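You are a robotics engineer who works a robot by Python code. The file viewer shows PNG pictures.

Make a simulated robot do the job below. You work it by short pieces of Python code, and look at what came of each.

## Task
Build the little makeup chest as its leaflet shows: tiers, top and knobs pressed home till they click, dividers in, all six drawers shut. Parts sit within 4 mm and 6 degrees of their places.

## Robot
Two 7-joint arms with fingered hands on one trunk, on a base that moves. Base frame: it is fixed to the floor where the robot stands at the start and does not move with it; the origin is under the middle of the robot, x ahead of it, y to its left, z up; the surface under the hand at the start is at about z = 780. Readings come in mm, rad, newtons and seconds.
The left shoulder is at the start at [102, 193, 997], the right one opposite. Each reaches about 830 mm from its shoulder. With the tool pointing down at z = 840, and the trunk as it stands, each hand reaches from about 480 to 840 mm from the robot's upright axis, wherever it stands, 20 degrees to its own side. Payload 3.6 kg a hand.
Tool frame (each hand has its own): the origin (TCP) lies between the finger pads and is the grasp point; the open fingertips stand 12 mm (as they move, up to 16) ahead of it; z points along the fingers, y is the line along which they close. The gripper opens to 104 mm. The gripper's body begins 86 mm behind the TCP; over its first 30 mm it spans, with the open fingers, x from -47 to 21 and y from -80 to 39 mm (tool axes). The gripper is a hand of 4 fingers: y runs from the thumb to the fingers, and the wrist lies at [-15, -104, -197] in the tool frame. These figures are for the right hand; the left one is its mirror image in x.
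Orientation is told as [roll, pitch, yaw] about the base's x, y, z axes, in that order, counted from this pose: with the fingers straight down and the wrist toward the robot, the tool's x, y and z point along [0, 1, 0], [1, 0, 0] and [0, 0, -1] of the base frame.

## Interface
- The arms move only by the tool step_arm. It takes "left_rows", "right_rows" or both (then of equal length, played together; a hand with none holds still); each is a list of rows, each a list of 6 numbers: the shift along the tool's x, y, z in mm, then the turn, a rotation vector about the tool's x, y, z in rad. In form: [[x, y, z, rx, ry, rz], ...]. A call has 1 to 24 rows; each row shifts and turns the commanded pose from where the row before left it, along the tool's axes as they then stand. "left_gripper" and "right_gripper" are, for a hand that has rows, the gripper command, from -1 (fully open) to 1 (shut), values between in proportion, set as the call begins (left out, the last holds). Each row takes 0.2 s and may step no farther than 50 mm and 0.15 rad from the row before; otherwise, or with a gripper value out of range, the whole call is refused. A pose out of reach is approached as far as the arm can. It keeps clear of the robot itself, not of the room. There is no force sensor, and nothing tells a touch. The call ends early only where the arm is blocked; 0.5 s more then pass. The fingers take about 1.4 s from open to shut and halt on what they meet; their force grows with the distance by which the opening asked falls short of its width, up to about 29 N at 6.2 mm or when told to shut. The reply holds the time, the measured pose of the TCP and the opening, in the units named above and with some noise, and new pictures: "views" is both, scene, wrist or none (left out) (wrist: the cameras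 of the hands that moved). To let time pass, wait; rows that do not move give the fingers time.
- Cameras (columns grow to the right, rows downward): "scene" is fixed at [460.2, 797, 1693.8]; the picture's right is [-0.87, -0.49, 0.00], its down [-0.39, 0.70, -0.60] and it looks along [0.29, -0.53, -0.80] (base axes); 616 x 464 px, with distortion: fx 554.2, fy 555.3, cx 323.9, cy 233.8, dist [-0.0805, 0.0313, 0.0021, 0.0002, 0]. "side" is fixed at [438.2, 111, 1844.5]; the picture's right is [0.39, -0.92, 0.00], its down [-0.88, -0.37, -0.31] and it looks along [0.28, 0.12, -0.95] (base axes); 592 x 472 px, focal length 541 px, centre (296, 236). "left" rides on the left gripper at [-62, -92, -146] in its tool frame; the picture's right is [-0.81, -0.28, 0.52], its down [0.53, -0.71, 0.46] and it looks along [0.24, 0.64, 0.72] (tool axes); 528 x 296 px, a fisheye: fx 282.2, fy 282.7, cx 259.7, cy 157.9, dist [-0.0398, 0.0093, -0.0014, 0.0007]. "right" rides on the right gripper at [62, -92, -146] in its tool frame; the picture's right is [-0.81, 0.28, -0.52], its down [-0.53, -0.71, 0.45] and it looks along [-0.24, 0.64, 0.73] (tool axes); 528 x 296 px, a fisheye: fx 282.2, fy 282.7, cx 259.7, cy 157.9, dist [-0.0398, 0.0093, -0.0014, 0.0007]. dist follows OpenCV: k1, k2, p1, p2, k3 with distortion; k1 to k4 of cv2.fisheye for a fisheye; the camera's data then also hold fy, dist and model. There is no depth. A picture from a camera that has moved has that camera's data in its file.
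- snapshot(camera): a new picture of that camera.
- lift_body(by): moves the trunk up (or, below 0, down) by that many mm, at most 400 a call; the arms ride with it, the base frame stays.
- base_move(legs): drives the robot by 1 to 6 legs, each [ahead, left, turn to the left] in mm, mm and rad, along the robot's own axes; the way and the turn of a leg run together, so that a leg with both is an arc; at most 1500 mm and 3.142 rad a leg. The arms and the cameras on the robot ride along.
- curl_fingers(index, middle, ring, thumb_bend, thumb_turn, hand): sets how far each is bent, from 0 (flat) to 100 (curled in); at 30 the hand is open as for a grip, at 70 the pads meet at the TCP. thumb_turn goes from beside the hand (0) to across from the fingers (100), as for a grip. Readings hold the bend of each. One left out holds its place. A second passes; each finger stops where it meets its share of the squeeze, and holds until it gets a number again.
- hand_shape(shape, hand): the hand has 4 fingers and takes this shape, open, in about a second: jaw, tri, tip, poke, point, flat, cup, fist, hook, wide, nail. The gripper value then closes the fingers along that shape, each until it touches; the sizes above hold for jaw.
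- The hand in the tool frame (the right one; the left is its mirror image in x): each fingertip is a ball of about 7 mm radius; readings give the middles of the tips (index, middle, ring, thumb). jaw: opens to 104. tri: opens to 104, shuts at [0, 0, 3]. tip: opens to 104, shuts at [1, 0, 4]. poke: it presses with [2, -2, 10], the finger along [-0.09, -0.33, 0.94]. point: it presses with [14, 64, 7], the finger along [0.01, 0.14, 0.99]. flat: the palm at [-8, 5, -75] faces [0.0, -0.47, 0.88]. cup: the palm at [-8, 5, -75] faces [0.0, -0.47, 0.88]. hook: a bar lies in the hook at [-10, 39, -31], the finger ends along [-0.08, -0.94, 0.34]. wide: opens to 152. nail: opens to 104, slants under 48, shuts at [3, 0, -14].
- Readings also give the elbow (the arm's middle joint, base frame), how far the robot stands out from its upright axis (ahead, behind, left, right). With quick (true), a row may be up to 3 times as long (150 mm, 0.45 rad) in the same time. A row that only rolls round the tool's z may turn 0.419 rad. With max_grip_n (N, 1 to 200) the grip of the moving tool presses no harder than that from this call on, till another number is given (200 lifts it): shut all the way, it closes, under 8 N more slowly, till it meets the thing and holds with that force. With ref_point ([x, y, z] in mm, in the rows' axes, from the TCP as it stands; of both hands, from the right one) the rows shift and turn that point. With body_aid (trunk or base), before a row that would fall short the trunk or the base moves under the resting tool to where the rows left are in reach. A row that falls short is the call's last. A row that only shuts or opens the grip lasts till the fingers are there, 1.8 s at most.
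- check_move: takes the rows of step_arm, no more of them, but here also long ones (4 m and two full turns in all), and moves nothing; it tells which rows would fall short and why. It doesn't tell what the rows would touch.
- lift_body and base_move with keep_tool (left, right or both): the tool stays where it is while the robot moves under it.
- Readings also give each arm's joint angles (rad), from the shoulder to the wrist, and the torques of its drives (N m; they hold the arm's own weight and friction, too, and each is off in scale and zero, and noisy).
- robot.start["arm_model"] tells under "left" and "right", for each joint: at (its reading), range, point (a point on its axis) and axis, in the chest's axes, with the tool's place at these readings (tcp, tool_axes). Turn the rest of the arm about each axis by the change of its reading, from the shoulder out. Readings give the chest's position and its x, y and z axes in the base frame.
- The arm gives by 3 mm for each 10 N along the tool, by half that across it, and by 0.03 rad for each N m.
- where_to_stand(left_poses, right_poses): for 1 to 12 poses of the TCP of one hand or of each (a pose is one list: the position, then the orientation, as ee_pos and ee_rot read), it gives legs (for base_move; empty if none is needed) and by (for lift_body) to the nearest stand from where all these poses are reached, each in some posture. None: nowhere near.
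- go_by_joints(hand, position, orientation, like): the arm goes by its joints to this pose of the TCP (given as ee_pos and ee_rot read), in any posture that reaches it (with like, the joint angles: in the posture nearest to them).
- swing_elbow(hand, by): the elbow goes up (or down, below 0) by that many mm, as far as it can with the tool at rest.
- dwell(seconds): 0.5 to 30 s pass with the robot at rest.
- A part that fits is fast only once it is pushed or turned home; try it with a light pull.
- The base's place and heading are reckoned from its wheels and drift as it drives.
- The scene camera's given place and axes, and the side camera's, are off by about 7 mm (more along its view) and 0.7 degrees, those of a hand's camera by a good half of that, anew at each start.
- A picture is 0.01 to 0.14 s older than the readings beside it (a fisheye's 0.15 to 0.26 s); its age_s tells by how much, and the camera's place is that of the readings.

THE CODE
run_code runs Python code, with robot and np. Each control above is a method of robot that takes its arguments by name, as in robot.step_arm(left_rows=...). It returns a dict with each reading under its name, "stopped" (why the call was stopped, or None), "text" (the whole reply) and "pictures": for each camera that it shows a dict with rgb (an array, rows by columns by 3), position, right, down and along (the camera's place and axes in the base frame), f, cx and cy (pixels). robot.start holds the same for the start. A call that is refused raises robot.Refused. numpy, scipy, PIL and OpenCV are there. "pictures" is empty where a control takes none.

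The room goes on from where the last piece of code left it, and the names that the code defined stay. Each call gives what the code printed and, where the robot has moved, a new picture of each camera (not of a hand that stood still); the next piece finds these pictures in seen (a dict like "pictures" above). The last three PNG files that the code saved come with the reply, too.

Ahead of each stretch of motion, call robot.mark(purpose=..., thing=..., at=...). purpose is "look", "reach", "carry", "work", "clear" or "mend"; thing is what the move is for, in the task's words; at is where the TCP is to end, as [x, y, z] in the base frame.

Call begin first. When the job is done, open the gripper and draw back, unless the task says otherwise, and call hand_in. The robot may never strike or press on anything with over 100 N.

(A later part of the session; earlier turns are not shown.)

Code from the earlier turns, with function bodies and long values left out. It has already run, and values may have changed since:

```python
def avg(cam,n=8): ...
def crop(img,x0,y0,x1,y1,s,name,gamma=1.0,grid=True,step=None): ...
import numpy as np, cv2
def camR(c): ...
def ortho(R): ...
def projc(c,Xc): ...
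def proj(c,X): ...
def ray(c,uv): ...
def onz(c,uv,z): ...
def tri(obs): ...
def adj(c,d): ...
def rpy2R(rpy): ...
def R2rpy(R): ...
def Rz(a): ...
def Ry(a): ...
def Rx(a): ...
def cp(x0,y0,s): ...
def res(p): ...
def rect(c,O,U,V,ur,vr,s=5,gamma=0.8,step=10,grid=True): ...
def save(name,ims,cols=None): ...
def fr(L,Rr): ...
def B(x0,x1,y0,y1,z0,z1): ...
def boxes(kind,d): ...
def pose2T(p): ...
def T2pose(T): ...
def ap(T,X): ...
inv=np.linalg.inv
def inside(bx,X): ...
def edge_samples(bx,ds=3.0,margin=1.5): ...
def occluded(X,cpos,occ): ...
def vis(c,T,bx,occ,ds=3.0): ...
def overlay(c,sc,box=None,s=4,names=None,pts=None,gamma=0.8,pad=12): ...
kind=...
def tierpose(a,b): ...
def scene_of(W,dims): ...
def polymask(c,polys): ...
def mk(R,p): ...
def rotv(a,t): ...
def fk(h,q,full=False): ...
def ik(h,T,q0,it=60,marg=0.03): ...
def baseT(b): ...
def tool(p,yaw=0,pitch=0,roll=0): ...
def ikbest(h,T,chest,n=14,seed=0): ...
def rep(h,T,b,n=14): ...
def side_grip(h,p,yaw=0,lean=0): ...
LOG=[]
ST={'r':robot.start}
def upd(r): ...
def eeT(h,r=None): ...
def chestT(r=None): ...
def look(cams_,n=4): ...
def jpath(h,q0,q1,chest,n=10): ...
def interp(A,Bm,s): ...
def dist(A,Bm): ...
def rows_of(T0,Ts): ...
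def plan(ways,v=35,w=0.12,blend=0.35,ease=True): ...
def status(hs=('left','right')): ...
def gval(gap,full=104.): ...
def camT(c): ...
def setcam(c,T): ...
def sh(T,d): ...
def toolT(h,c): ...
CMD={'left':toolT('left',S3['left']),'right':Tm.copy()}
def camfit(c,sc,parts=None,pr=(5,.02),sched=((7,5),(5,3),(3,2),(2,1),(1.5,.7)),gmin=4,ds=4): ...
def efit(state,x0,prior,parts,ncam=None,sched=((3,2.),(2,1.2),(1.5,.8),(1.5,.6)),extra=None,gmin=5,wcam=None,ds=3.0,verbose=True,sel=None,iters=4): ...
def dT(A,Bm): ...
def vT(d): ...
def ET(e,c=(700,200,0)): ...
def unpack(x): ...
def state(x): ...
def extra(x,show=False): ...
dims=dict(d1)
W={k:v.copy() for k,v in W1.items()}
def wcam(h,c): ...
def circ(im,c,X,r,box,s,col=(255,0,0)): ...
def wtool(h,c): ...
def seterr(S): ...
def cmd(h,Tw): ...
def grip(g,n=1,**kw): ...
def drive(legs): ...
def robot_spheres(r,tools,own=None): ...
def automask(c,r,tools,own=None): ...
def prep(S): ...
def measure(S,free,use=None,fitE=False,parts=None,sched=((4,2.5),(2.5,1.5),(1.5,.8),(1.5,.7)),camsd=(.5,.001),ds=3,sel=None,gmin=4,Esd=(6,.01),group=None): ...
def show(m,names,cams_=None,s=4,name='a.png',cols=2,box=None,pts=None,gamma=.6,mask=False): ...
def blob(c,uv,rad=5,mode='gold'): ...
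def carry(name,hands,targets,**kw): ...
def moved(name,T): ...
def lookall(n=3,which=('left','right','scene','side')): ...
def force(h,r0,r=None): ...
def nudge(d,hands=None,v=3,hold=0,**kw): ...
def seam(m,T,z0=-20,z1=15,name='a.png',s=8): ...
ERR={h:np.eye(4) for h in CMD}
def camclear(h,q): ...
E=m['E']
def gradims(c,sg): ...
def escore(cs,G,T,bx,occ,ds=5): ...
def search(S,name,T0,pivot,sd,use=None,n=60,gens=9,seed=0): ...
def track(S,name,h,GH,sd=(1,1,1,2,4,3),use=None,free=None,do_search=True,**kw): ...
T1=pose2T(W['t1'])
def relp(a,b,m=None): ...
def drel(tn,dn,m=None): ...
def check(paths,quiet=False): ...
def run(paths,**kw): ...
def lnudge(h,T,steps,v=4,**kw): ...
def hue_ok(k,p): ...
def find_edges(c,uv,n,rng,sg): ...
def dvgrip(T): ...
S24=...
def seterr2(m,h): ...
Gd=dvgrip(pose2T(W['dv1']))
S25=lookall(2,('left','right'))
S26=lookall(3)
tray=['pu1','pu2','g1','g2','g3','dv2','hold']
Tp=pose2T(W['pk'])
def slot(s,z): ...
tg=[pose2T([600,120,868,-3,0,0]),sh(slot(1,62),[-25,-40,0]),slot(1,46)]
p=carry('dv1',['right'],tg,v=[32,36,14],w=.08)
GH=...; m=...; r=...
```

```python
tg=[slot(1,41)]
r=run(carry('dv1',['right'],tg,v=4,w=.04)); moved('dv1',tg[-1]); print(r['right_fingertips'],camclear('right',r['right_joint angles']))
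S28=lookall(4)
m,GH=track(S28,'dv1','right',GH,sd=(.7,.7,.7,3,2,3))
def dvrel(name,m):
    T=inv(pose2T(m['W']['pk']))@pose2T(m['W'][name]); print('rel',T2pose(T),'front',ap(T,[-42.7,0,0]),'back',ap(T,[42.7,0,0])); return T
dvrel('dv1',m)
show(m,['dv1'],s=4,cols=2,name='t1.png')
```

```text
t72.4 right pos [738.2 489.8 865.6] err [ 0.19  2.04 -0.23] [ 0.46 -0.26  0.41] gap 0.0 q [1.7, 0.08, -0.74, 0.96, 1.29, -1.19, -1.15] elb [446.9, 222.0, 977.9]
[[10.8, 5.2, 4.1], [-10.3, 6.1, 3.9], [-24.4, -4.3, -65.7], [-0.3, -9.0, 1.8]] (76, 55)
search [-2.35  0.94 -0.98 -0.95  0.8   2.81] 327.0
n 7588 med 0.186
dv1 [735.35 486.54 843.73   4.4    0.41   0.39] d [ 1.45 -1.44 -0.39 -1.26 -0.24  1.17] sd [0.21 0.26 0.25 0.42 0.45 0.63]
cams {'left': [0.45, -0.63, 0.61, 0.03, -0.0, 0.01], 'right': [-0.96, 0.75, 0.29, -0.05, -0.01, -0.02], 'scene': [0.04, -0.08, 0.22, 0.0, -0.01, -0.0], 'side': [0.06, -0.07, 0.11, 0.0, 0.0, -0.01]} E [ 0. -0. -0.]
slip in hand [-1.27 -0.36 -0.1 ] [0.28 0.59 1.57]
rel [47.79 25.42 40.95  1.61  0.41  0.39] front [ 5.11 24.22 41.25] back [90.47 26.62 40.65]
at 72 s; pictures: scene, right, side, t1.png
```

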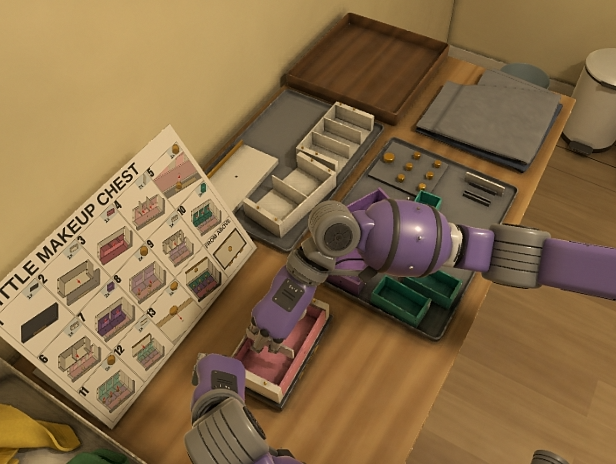

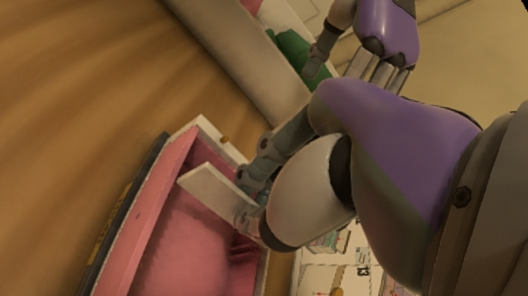

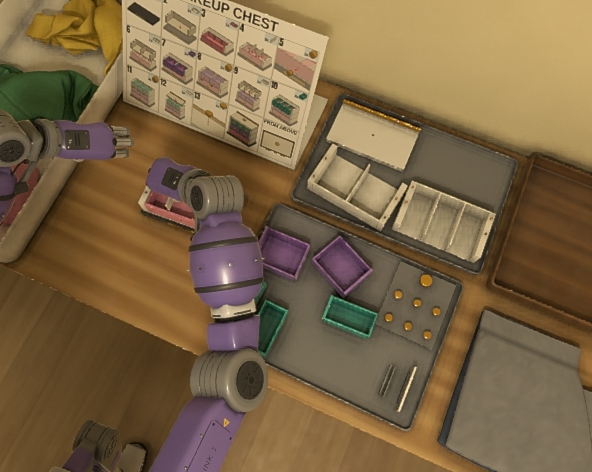

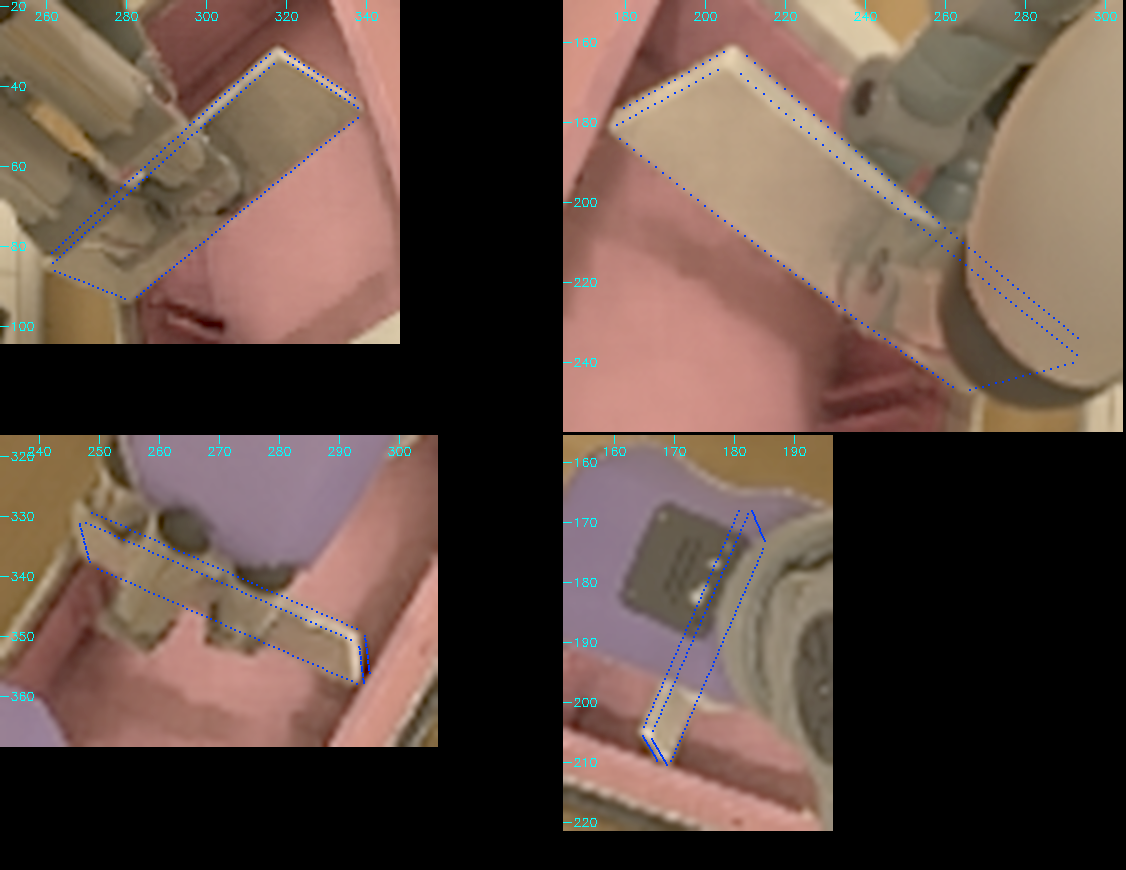

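```python
_boxes=boxes
dims.update(ry=25.5,rg=5.0,rw=2.5,rd=3.0,rh=29.5)
def boxes(k,d):
    b=_boxes(k,d)
    if k=='pk':
        o=[]
        for s in(1,-1):
            for e in(1,-1):
                y0,y1=sorted([s*d['ry']+e*d['rg']/2,s*d['ry']+e*(d['rg']/2+d['rw'])])
                o+=[B(1,d['dtf']+d['rd'],y0,y1,1,d['rh']),B(d['dL']-d['dt']-d['rd'],d['dL']-1,y0,y1,1,d['rh'])]
        b=np.concatenate([b,o])
    return b
m24=measure(S24,{},use=['left','scene','side'],parts=['t1','pk','base'],sched=((1.5,.8),))
m16=None
Tp=pose2T(W['pk'])
ims=[rect(c,ap(Tp,[90.5,0,0]),-Tp[:3,1],Tp[:3,2],(-45,45),(-5,40),9,.55,step=5) for c in(m24['cams']['left'],m['cams']['right'],m24['cams']['scene'])]
ims.append(rect(m24['cams']['side'],ap(Tp,[0,0,29]),-Tp[:3,1],Tp[:3,0],(-45,45),(-5,40),9,.55,step=5))
ims.append(rect(m24['cams']['side'],ap(Tp,[0,0,29]),-Tp[:3,1],Tp[:3,0],(-45,45),(60,105),9,.55,step=5))
ims.append(overlay(m24['cams']['left'],m24['sc'],(270,50,330,110),7,['pk'],gamma=.55))
save('a.png',ims,2)
save('b.png',overlay(m['cams']['right'],{k:(v[0],boxes(kind[k],dims)) for k,v in m['sc'].items()},(140,150,290,275),7,['pk'],gamma=.5))
```

```text
n 3087 med 0.316
cams {'left': [0.59, -0.57, 0.84, 0.0, -0.0, 0.0], 'scene': [0.03, -0.01, 0.07, 0.01, -0.0, 0.0], 'side': [-0.04, 0.0, 0.05, 0.01, -0.0, 0.0]} E [ 0. -0. -0.]
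at 72 s; pictures: a.png, b.png
```

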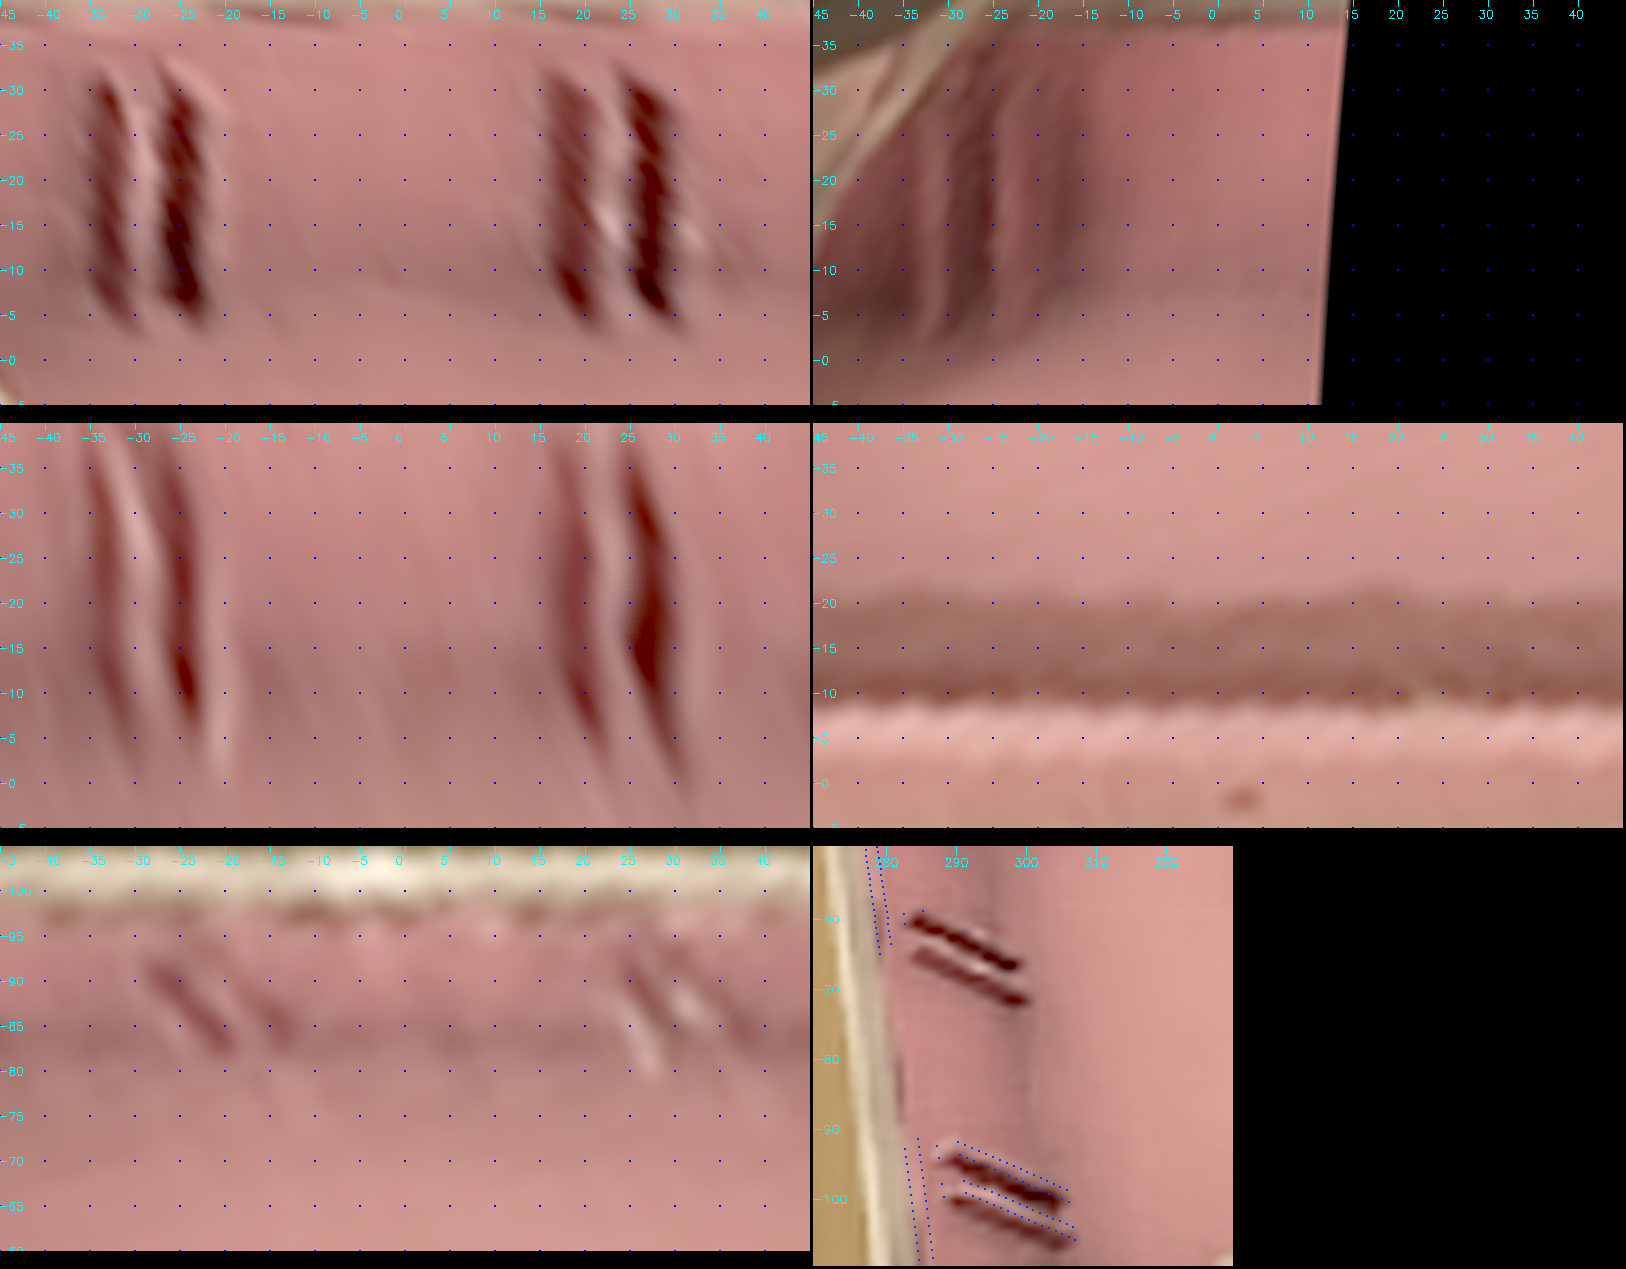

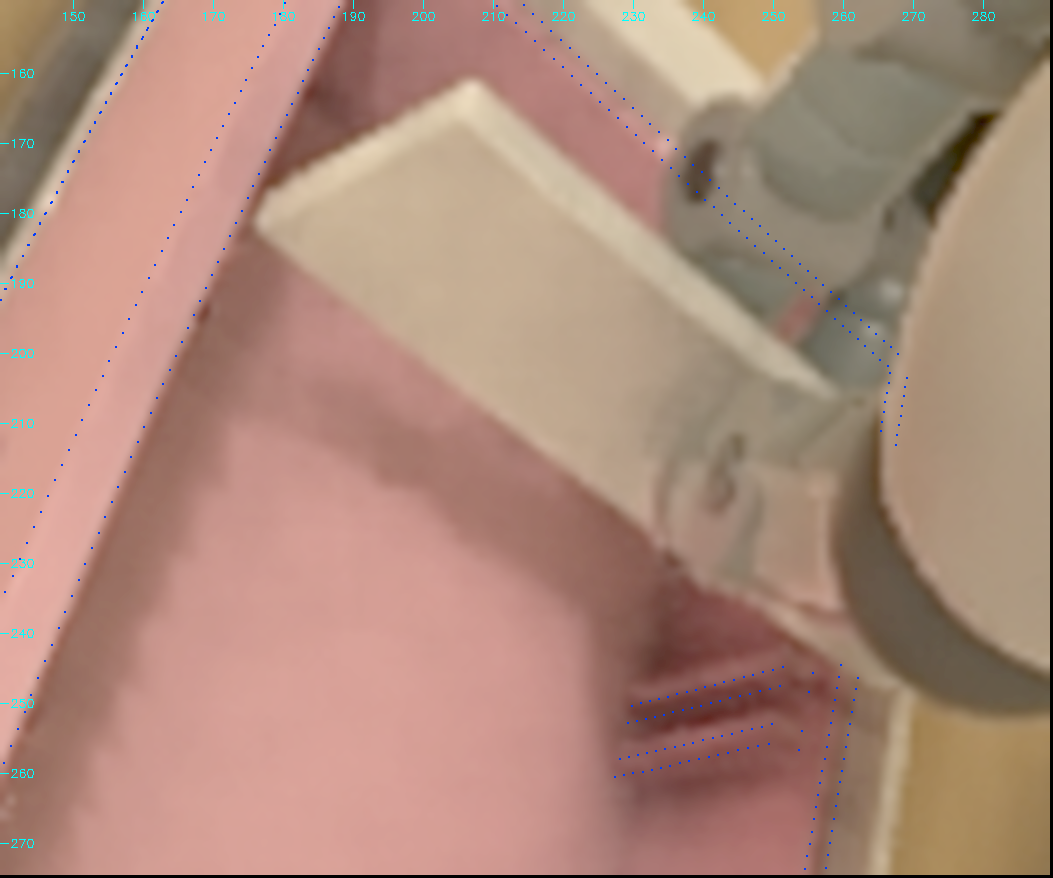

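```python
dims.update(ry=26.0,rg=5.8,rw=2.4,rd=3.8,rh=29.5)
def slot(s,z): return pose2T(W['pk'])@pose2T([49.2,26.0*s,z,0,0,0])
tg=[slot(1,40),slot(1,32.5)]
r=run(carry('dv1',['right'],tg,v=[2,4],w=.03)); moved('dv1',tg[-1]); print(r['right_fingertips'])
S29=lookall(4)
m,GH=track(S29,'dv1','right',GH,do_search=False)
dvrel('dv1',m)
show(m,['dv1'],s=4,cols=2,name='t2.png')
```

```text
t73.5 right pos [738.4 490.5 856.2] err [-0.79  1.98 -1.2 ] [ 0.36 -0.02  0.27] gap 0.0 q [1.68, 0.09, -0.75, 0.99, 1.25, -1.17, -1.11] elb [442.2, 220.3, 974.3]
[[9.4, 5.7, 3.7], [-9.9, 5.7, 2.4], [-24.4, -4.3, -65.7], [-0.3, -9.0, 1.8]]
n 7641 med 0.186
dv1 [736.03 487.08 837.11   0.17  -1.58  -0.22] d [ 0.17  0.37  0.57 -2.58 -1.62 -0.3 ] sd [0.26 0.34 0.36 0.61 0.69 0.98]
cams {'left': [0.31, -0.64, 0.34, 0.02, 0.0, 0.0], 'right': [-0.54, 0.23, 0.39, -0.02, 0.01, 0.0], 'scene': [0.0, -0.05, 0.2, 0.0, -0.01, 0.0], 'side': [0.06, -0.08, 0.1, 0.0, 0.0, -0.01]} E [-0. -0. -0.]
slip in hand [0.15 0.36 1.27] [-0.33 -1.61 -2.57]
rel [48.49 25.93 34.33 -2.62 -1.58 -0.22] front [ 5.85 27.88 33.15] back [91.13 23.97 35.51]
at 73 s; pictures: scene, right, side, t2.png
```

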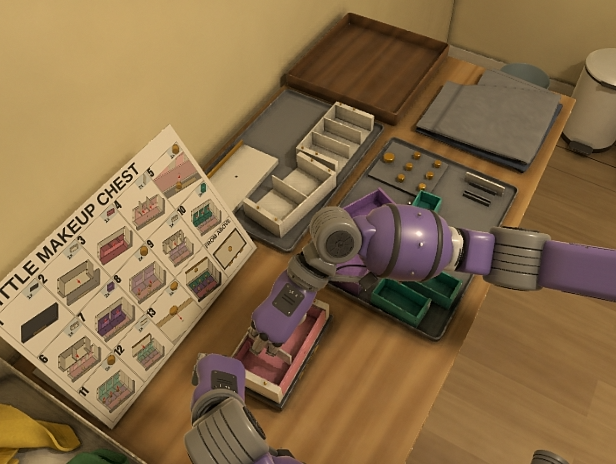

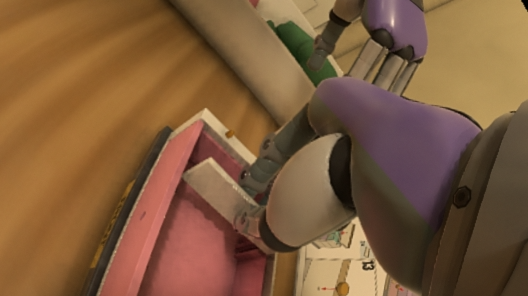

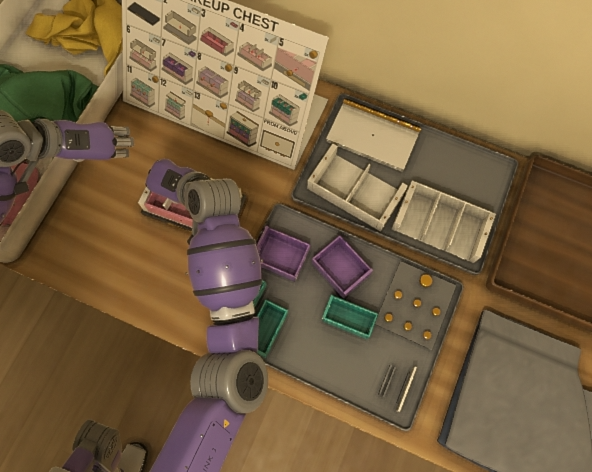

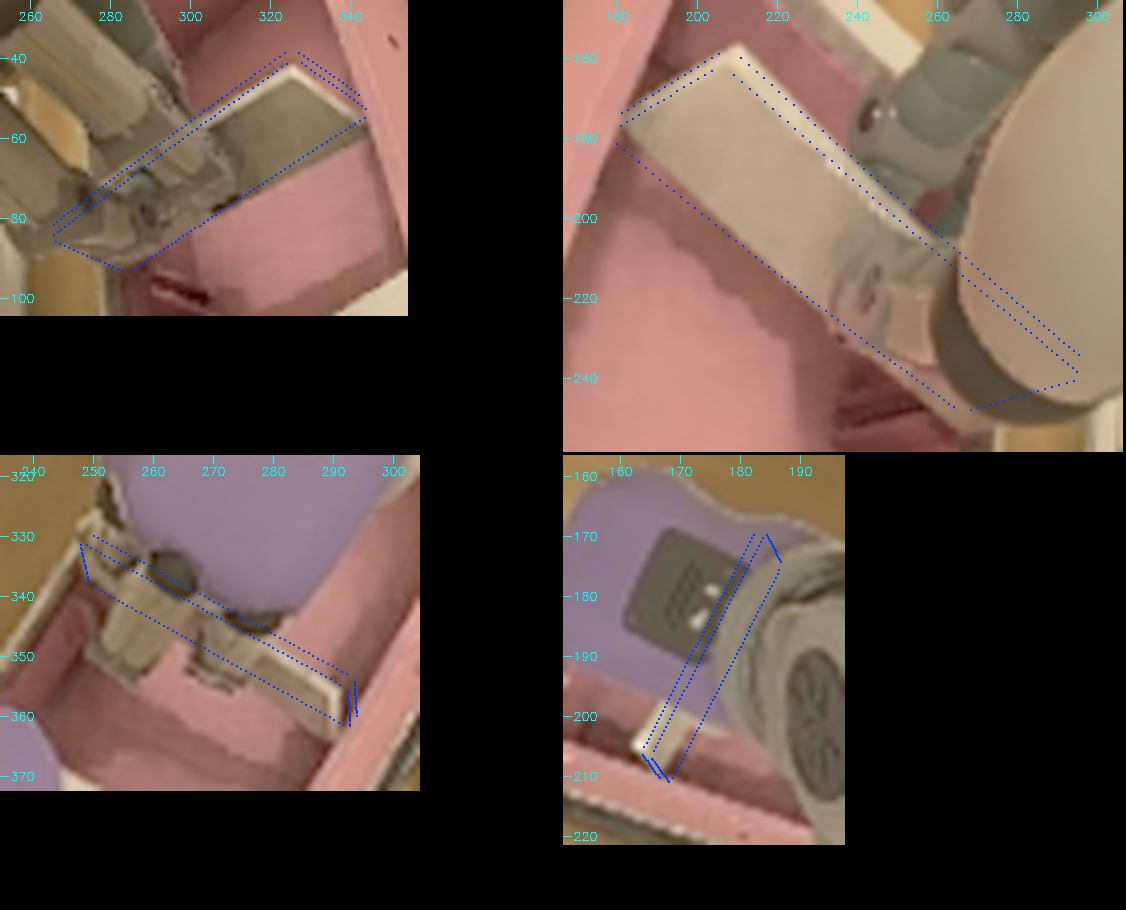

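```python
def track(S,name,h,GH,sd=(1,1,1,2,4,3),use=None,free=None,do_search=True,n=50,gens=7,**kw):
    Tt=wtool(h,S[h]); T=Tt@GH
    if do_search: T=search(S,name,T,ap(Tt,[0,0,3]),sd,use=use,n=n,gens=gens)
    W[name]=T2pose(T); m=measure(S,dict({name:[2,2,2,5,5,5]},**(free or {})),**kw); W[name]=m['W'][name]
    G2=inv(m['tools'][h])@pose2T(W[name]); d=dT(GH,G2); print('slip in hand',d[:3],np.degrees(d[3:]))
    return m,G2
m,GH=track(S29,'dv1','right',GH,sd=(1,1,1,3,3,4))
dvrel('dv1',m)
show(m,['dv1'],s=4,cols=2,name='t1.png')
for l in LOG[-9:]: print(l['t'],l['right_fingertips'],l['right_bend'])
```

```text
search [ 0.31  0.58 -2.64  3.67  0.48 -4.67] 322.0
n 7661 med 0.182
dv1 [736.24 488.1  835.75  -4.93  -1.6    3.27] d [ 0.02 -0.86  0.55 -0.46 -0.63 -0.29] sd [0.23 0.24 0.27 0.44 0.51 0.66]
cams {'left': [0.33, -0.62, 0.41, 0.02, 0.0, 0.01], 'right': [-0.53, 0.2, 0.44, -0.02, 0.01, 0.0], 'scene': [0.03, -0.08, 0.25, 0.0, -0.01, 0.0], 'side': [0.06, -0.07, 0.1, 0.0, 0.0, -0.01]} E [-0. -0. -0.]
slip in hand [ 0.17  0.98 -1.35] [ 3.35 -0.15 -5.09]
rel [48.75 26.94 32.97 -7.72 -1.6   3.27] front [ 6.46 32.68 31.78] back [91.05 21.2  34.16]
55.9 [[7.7, 7.3, 3.2], [-9.1, 5.3, 3.1], [-25.2, -4.3, -64.5], [-0.1, -7.7, 2.2]] [70.0, 71.0, 100.0, 68.0, 100.0]
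57.4 [[9.1, 17.9, 4.3], [-8.6, 19.1, 3.2], [-24.9, -6.9, -56.0], [-0.7, -19.2, 2.2]] [61.0, 61.0, 95.0, 60.0, 100.0]
62.0 [[9.1, 17.9, 4.3], [-8.6, 19.1, 3.2], [-24.9, -6.9, -56.0], [-0.7, -19.2, 2.2]] [61.0, 61.0, 95.0, 60.0, 100.0]
63.3 [[9.1, 17.9, 4.3], [-8.6, 19.1, 3.2], [-24.9, -6.9, -56.0], [-0.7, -19.2, 2.2]] [61.0, 61.0, 95.0, 60.0, 100.0]
64.6 [[9.9, 2.7, 4.3], [-8.6, 4.1, 3.5], [-24.8, -7.0, -56.9], [-0.3, -10.4, 2.6]] [67.0, 71.0, 96.0, 70.0, 100.0]
66.3 [[6.1, 5.8, 4.9], [-8.8, 4.4, 2.8], [-24.8, -5.3, -65.0], [-0.1, -7.9, 2.1]] [69.0, 71.0, 100.0, 69.0, 100.0]
70.7 [[7.8, 5.2, 4.3], [-11.2, 5.8, 4.3], [-24.4, -4.3, -65.7], [-1.3, -6.5, 2.1]] [70.0, 70.0, 100.0, 69.0, 100.0]
72.4 [[10.8, 5.2, 4.1], [-10.3, 6.1, 3.9], [-24.4, -4.3, -65.7], [-0.3, -9.0, 1.8]] [70.0, 70.0, 100.0, 69.0, 100.0]
73.5 [[9.4, 5.7, 3.7], [-9.9, 5.7, 2.4], [-24.4, -4.3, -65.7], [-0.3, -9.0, 1.8]] [70.0, 71.0, 100.0, 69.0, 100.0]
at 73 s; pictures: t1.png
```

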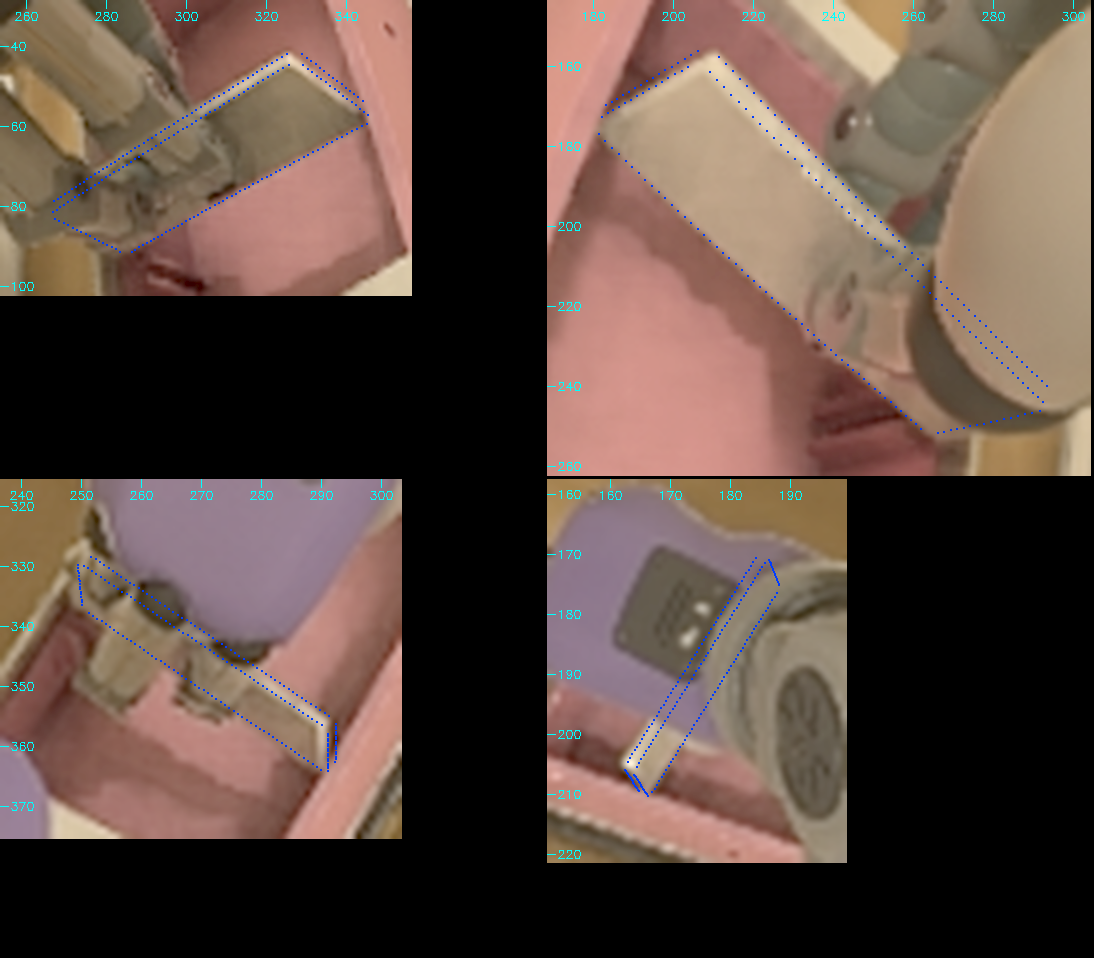

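```python
tg=[pose2T(W['pk'])@pose2T([49.2,26.0,33.5,-2,0,0])]
r=run(carry('dv1',['right'],tg,v=2,w=.025),max_grip_n=6,hold=2); moved('dv1',tg[-1]); print(r['right_fingertips'],r['right_bend'])
S30=lookall(3)
m,GH=track(S30,'dv1','right',GH,sd=(1,1,1,3,3,4))
dvrel('dv1',m)
show(m,['dv1'],s=3,cols=4,name='t2.png')
```

```text
t75.2 right pos [739.  490.8 857.7] err [-1.44  1.8  -0.23] [-0.05 -0.03  0.15] gap 0.2 q [1.77, 0.02, -0.76, 0.8, 1.3, -1.25, -1.25] elb [451.8, 239.2, 997.1]
[[9.4, 5.2, 5.0], [-8.8, 5.8, 4.0], [-24.5, -5.7, -64.0], [0.7, -9.7, 2.1]] [69.0, 70.0, 100.0, 68.0, 100.0]
search [-0.63 -0.55 -1.31  0.59 -0.02  2.74] 311.0
n 7662 med 0.189
dv1 [737.03 487.27 835.44   3.01  -1.19   1.07] d [ 0.48 -0.51  0.23 -0.33 -1.3   0.95] sd [0.23 0.26 0.29 0.5  0.55 0.64]
cams {'left': [0.42, -0.47, 0.39, 0.02, 0.0, 0.01], 'right': [-0.52, 0.48, 0.55, -0.04, 0.02, -0.01], 'scene': [0.0, -0.03, 0.12, 0.0, -0.01, 0.0], 'side': [0.05, -0.08, 0.07, 0.0, -0.0, -0.0]} E [ 0. -0. -0.]
slip in hand [-0.45 -0.91 -0.26] [ 1.57 -1.27  2.45]
rel [49.5  26.08 32.66  0.21 -1.19  1.07] front [ 6.81 25.92 31.77] back [92.19 26.24 33.55]
at 75 s; pictures: scene, right, side, t2.png
```

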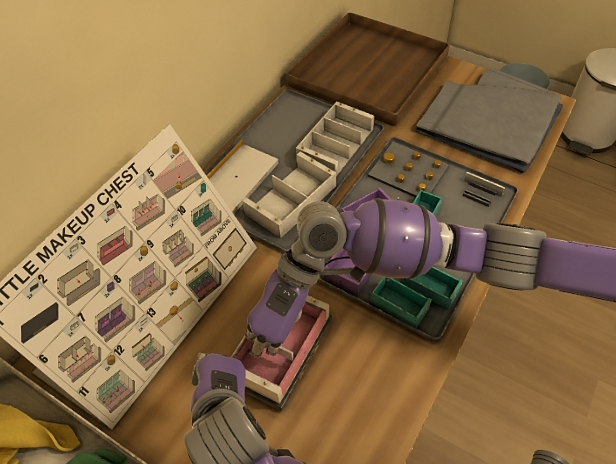

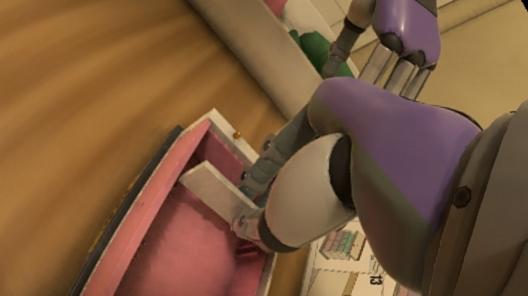

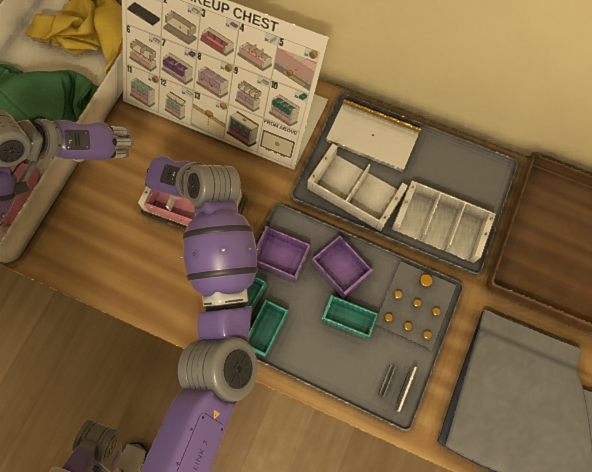

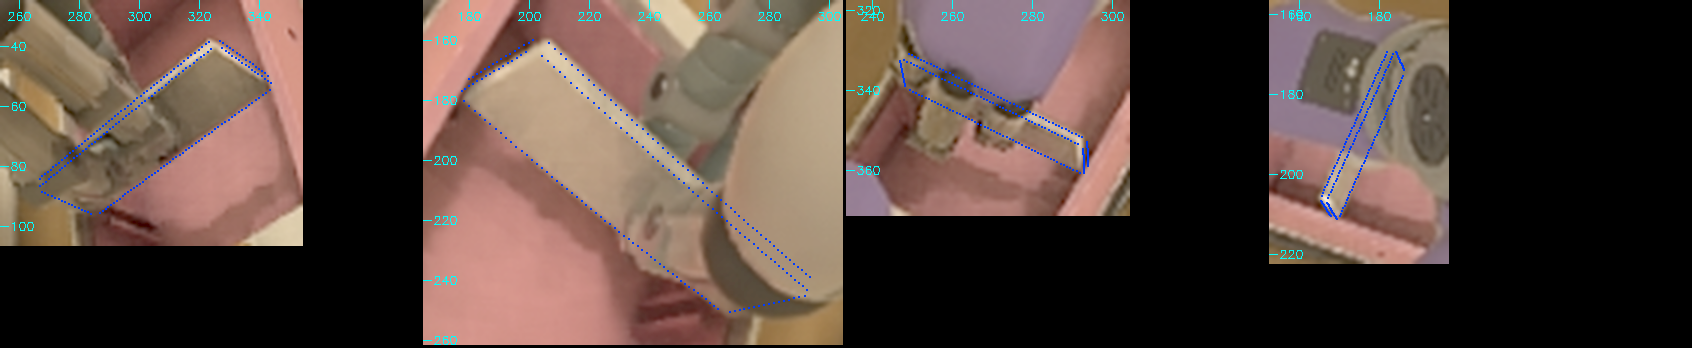

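```python
robot.mark(purpose='work',thing='first divider, into its slot',at=[739,490,828])
r0=ST['r']
r=lnudge('right',np.eye(4),[[0,0,-10]],v=5); print(force('right',r0),r['right_fingertips'])
S31=lookall(3)
m,GH=track(S31,'dv1','right',GH,sd=(1,1,2,3,4,3))
dvrel('dv1',m)
show(m,['dv1'],s=3,cols=4,name='t1.png')
```

```text
t75.9 right pos [740.6 490.6 847.7] err [ 0.16  1.6  -0.23] [-0.09 -0.14 -0.03] gap 0.6 q [1.76, 0.02, -0.76, 0.79, 1.3, -1.24, -1.27] elb [451.9, 243.7, 996.2]
[ 0.77 -0.08 -0.56] [[9.4, 5.2, 5.0], [-7.9, 5.8, 3.0], [-24.9, -4.6, -63.1], [0.7, -9.7, 2.1]]
search [ 2.    0.16 -0.55 -3.05 -2.74 -1.76] 246.0
n 7667 med 0.186
dv1 [739.8  486.56 829.61   3.34  -7.15  -5.87] d [ 1.    0.46  2.36  2.05 -3.13 -3.98] sd [0.25 0.31 0.4  0.65 0.71 0.8 ]
cams {'left': [0.33, -0.62, 0.44, 0.03, 0.0, 0.01], 'right': [1.14, -0.21, -0.14, 0.01, 0.05, -0.01], 'scene': [-0.02, -0.04, 0.12, 0.0, -0.01, 0.01], 'side': [0.06, -0.08, 0.09, 0.0, 0.0, -0.0]} E [ 0. -0.  0.]
slip in hand [ 3.23 -0.71  0.66] [-6.96 -5.85  0.07]
rel [52.23 25.23 26.83  0.55 -7.15 -5.87] front [ 9.86 24.82 21.52] back [94.6  25.63 32.14]
at 76 s; pictures: scene, right, side, t1.png
```

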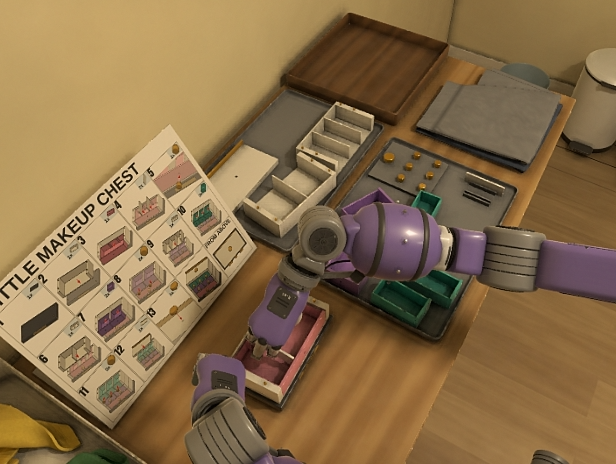

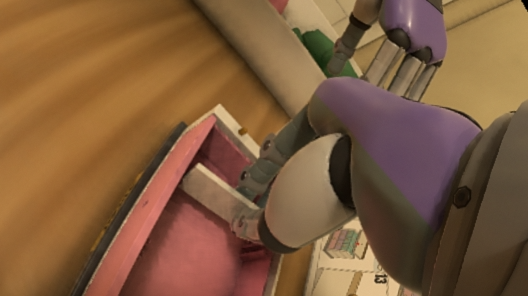

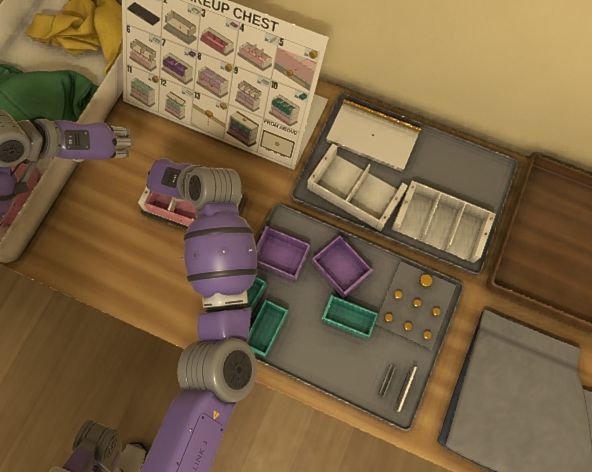

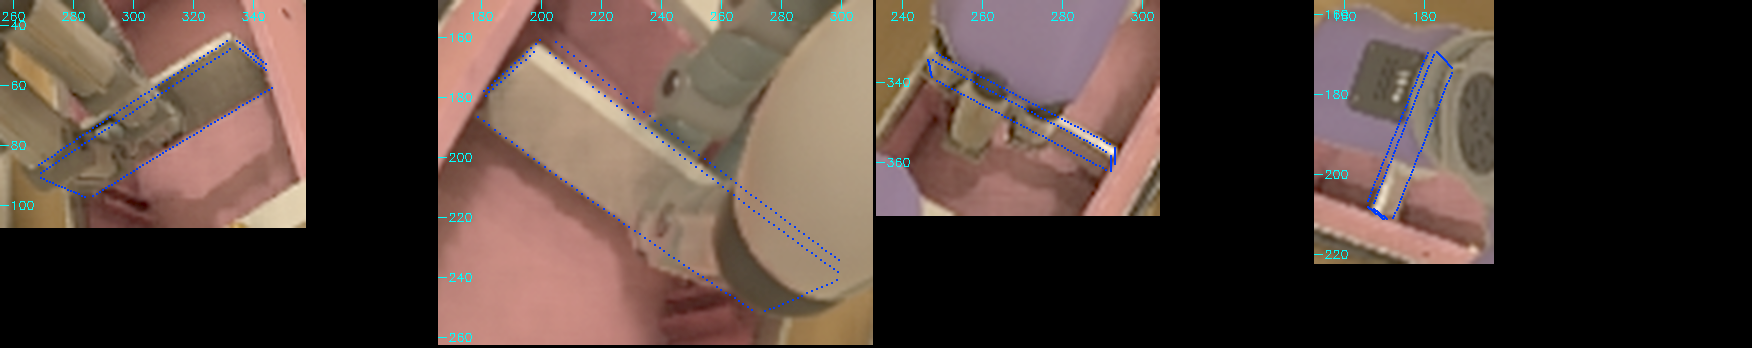

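```python
Tt=wtool('right',S31['right'])
best=None
for sd_ in range(2):
    T=search(S31,'dv1',pose2T(W['pk'])@pose2T([51.5,26,27,0,-7,2]),ap(Tt,[0,0,3]),(1.5,1.5,1.5,4,3,3),n=60,gens=8,seed=sd_)
    W['dv1']=T2pose(T); m=measure(S31,{'dv1':[2,2,2,5,5,5]},sched=((2,1.2),(1.5,.8),(1.5,.7))); dvrel('dv1',m)
show(m,['dv1'],s=5,cols=2,name='t2.png')
```

```text
search [ 0.67 -0.25 -2.21 -1.89  1.9  -2.27] 251.0
n 7664 med 0.184
dv1 [739.88 486.57 829.74   3.39  -7.38  -5.87] d [ 0.53 -0.12  2.03  2.84 -2.33 -6.22] sd [0.24 0.32 0.4  0.65 0.72 0.81]
cams {'left': [0.3, -0.62, 0.41, 0.03, 0.01, 0.01], 'right': [1.17, -0.24, -0.27, 0.02, 0.04, 0.0], 'scene': [-0.02, -0.04, 0.12, 0.0, -0.01, 0.01], 'side': [0.06, -0.08, 0.09, 0.0, -0.0, -0.0]} E [ 0. -0.  0.]
rel [52.31 25.24 26.97  0.6  -7.38 -5.87] front [ 9.97 24.79 21.48] back [94.66 25.68 32.45]
search [ 0.77 -0.6  -1.67 -2.18  0.66 -2.58] 248.0
n 7664 med 0.184
dv1 [739.97 486.42 829.92   3.    -7.72  -5.75] d [ 0.22  0.17  1.67  2.79 -1.42 -5.87] sd [0.25 0.34 0.43 0.71 0.77 0.81]
cams {'left': [0.3, -0.61, 0.39, 0.03, 0.01, 0.01], 'right': [1.16, -0.24, -0.23, 0.02, 0.04, 0.0], 'scene': [-0.02, -0.04, 0.12, 0.0, -0.01, 0.01], 'side': [0.06, -0.08, 0.09, 0.0, -0.0, -0.0]} E [ 0. -0.  0.]
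rel [52.4  25.08 27.14  0.21 -7.72 -5.75] front [10.08 24.93 21.41] back [94.71 25.24 32.88]
at 76 s; pictures: t2.png
```

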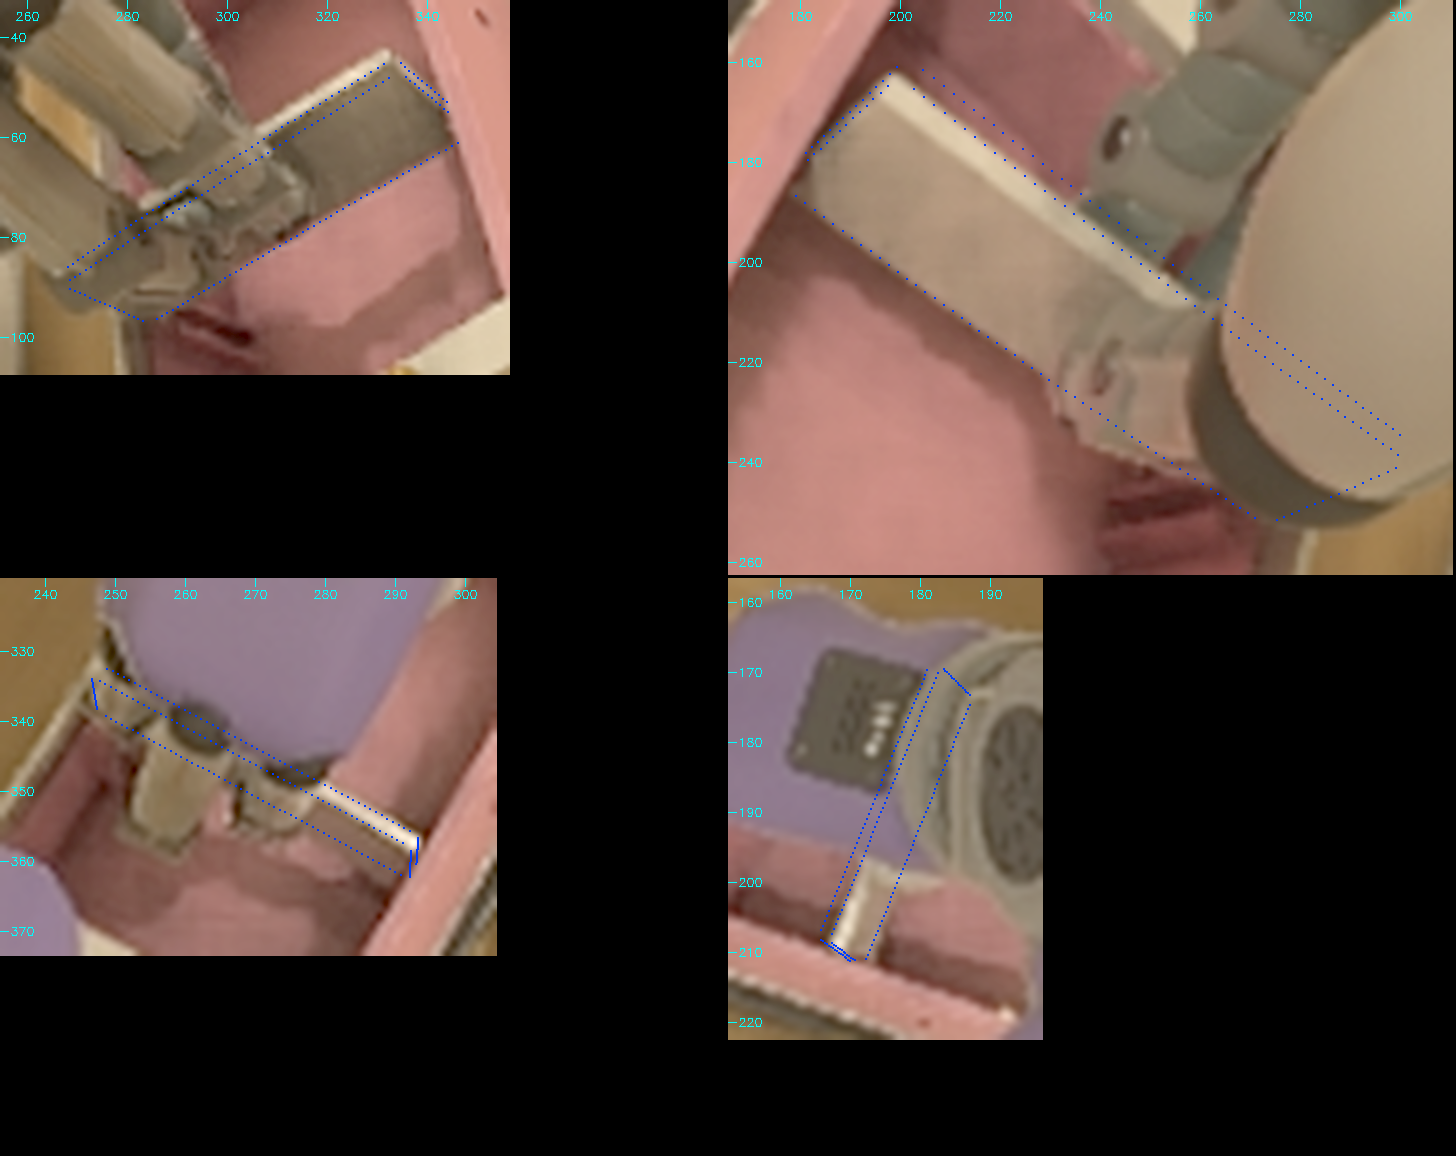

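```python
W['dv1']=T2pose(pose2T(W['pk'])@pose2T([52.3,25.3,27,0,-7.4,2]))
m=measure(S31,{'dv1':[1,1,1,2,2,1.5]},sched=((1.5,.8),(1.5,.7),(1.5,.7))); dvrel('dv1',m)
show(m,['dv1'],['left','right'],s=6,cols=2,name='t1.png')
```

```text
n 7632 med 0.184
dv1 [739.94 485.86 829.13   3.17  -8.26   1.67] d [ 0.08 -0.77 -0.65  0.38 -0.86 -0.33] sd [0.26 0.34 0.41 0.66 0.7  0.65]
cams {'left': [0.32, -0.61, 0.43, 0.03, 0.01, 0.01], 'right': [0.41, 0.59, -0.04, -0.02, -0.02, 0.01], 'scene': [0.01, -0.05, 0.15, 0.0, -0.01, 0.0], 'side': [0.06, -0.08, 0.11, 0.0, 0.0, -0.0]} E [ 0. -0.  0.]
rel [52.34 24.52 26.35  0.38 -8.26  1.67] front [10.08 24.24 20.21] back [94.59 24.8  32.48]
at 76 s; pictures: t1.png
```

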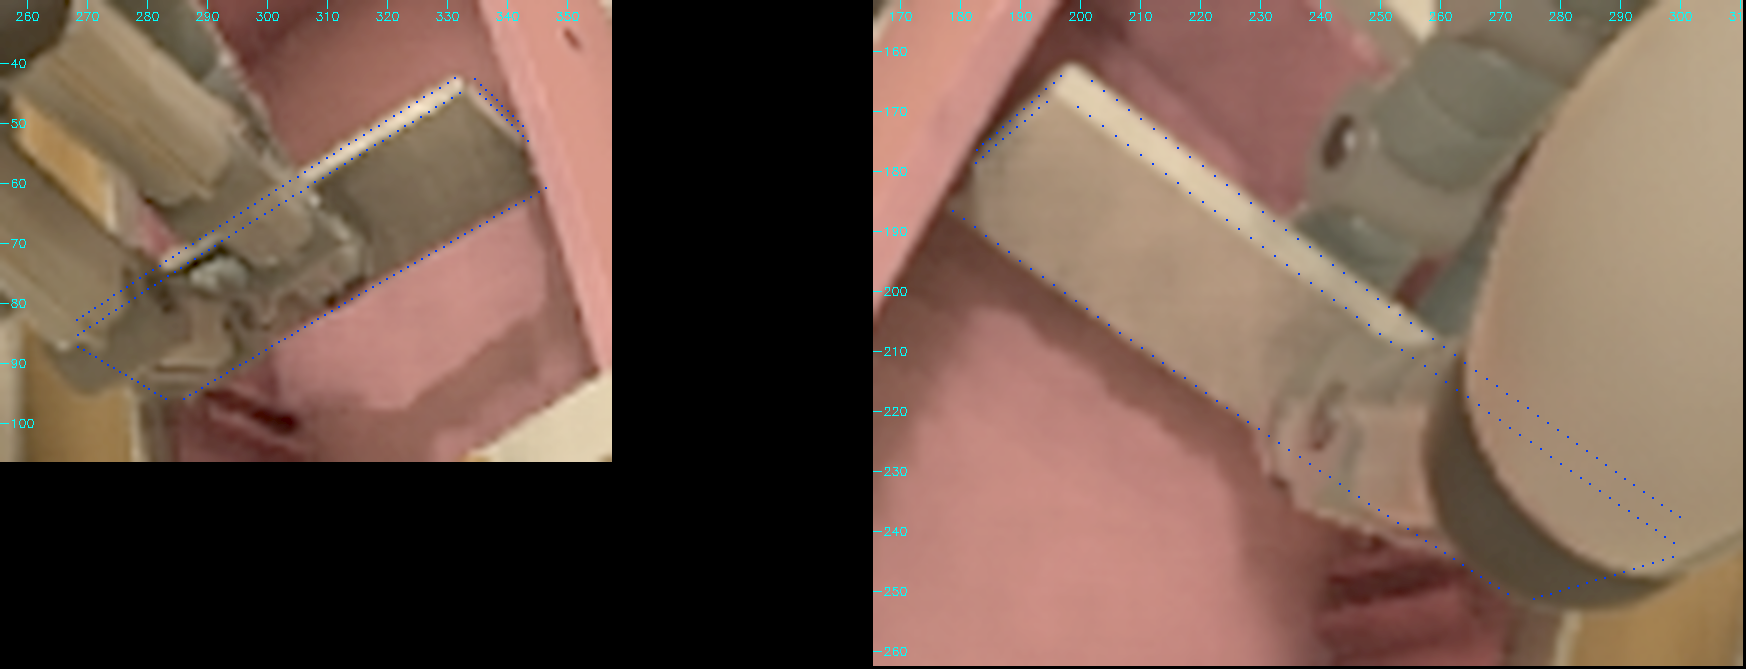

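```python
W['dv1']=m['W']['dv1']; GH=inv(m['tools']['right'])@pose2T(W['dv1'])
Tp=pose2T(W['pk'])
tg=[Tp@pose2T([51.5,26.1,28,0,-7,0.8]),Tp@pose2T([47.6,26.1,30,0,-3.5,0.5]),Tp@pose2T([47.8,26.1,21,0,-2,0.5])]
r0=ST['r']
r=run(carry('dv1',['right'],tg,v=[2.5,2.5,4],w=.04,ease=False,blend=.15)); moved('dv1',tg[-1]); print(force('right',r0),r['right_fingertips'])
S32=lookall(3)
m,GH=track(S32,'dv1','right',GH,sd=(1,1,1.5,2,3,2))
dvrel('dv1',m)
show(m,['dv1'],['left','right'],s=5,cols=2,name='t2.png')
```

```text
t77.3 right pos [736.9 492.5 842.9] err [-0.97  1.66  0.36] [ 0.17  0.1  -0.05] gap 0.1 q [1.85, -0.06, -0.81, 0.54, 1.39, -1.27, -1.32] elb [453.8, 265.2, 1022.4]
[-1.75 -0.31  0.63] [[9.2, 6.8, 3.5], [-9.2, 6.3, 3.5], [-24.9, -4.6, -63.1], [-0.4, -8.8, 3.8]]
search [-0.89  0.42 -6.05  3.73  3.29 -1.61] 179.0
n 7691 med 0.2
dv1 [732.88 489.21 815.75   1.04  -3.7    3.43] d [ 0.52 -0.62 -0.35 -0.21 -5.2  -1.15] sd [1.66 0.42 0.49 0.96 1.13 1.07]
cams {'left': [-0.28, -0.43, 1.72, -0.02, -0.05, -0.05], 'right': [0.68, 1.46, 0.39, -0.05, 0.02, -0.02], 'scene': [-0.27, -0.23, 0.2, -0.0, -0.0, 0.04], 'side': [0.06, -0.1, 0.13, 0.0, 0.0, 0.01]} E [ 0. -0.  0.]
slip in hand [-3.13  1.63 -5.95] [ 2.54 -1.85 -1.57]
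rel [45.45 28.21 12.97 -1.75 -3.7   3.43] front [ 2.86 29.52 10.22] back [88.05 26.91 15.73]
at 77 s; pictures: scene, right, side, t2.png
```

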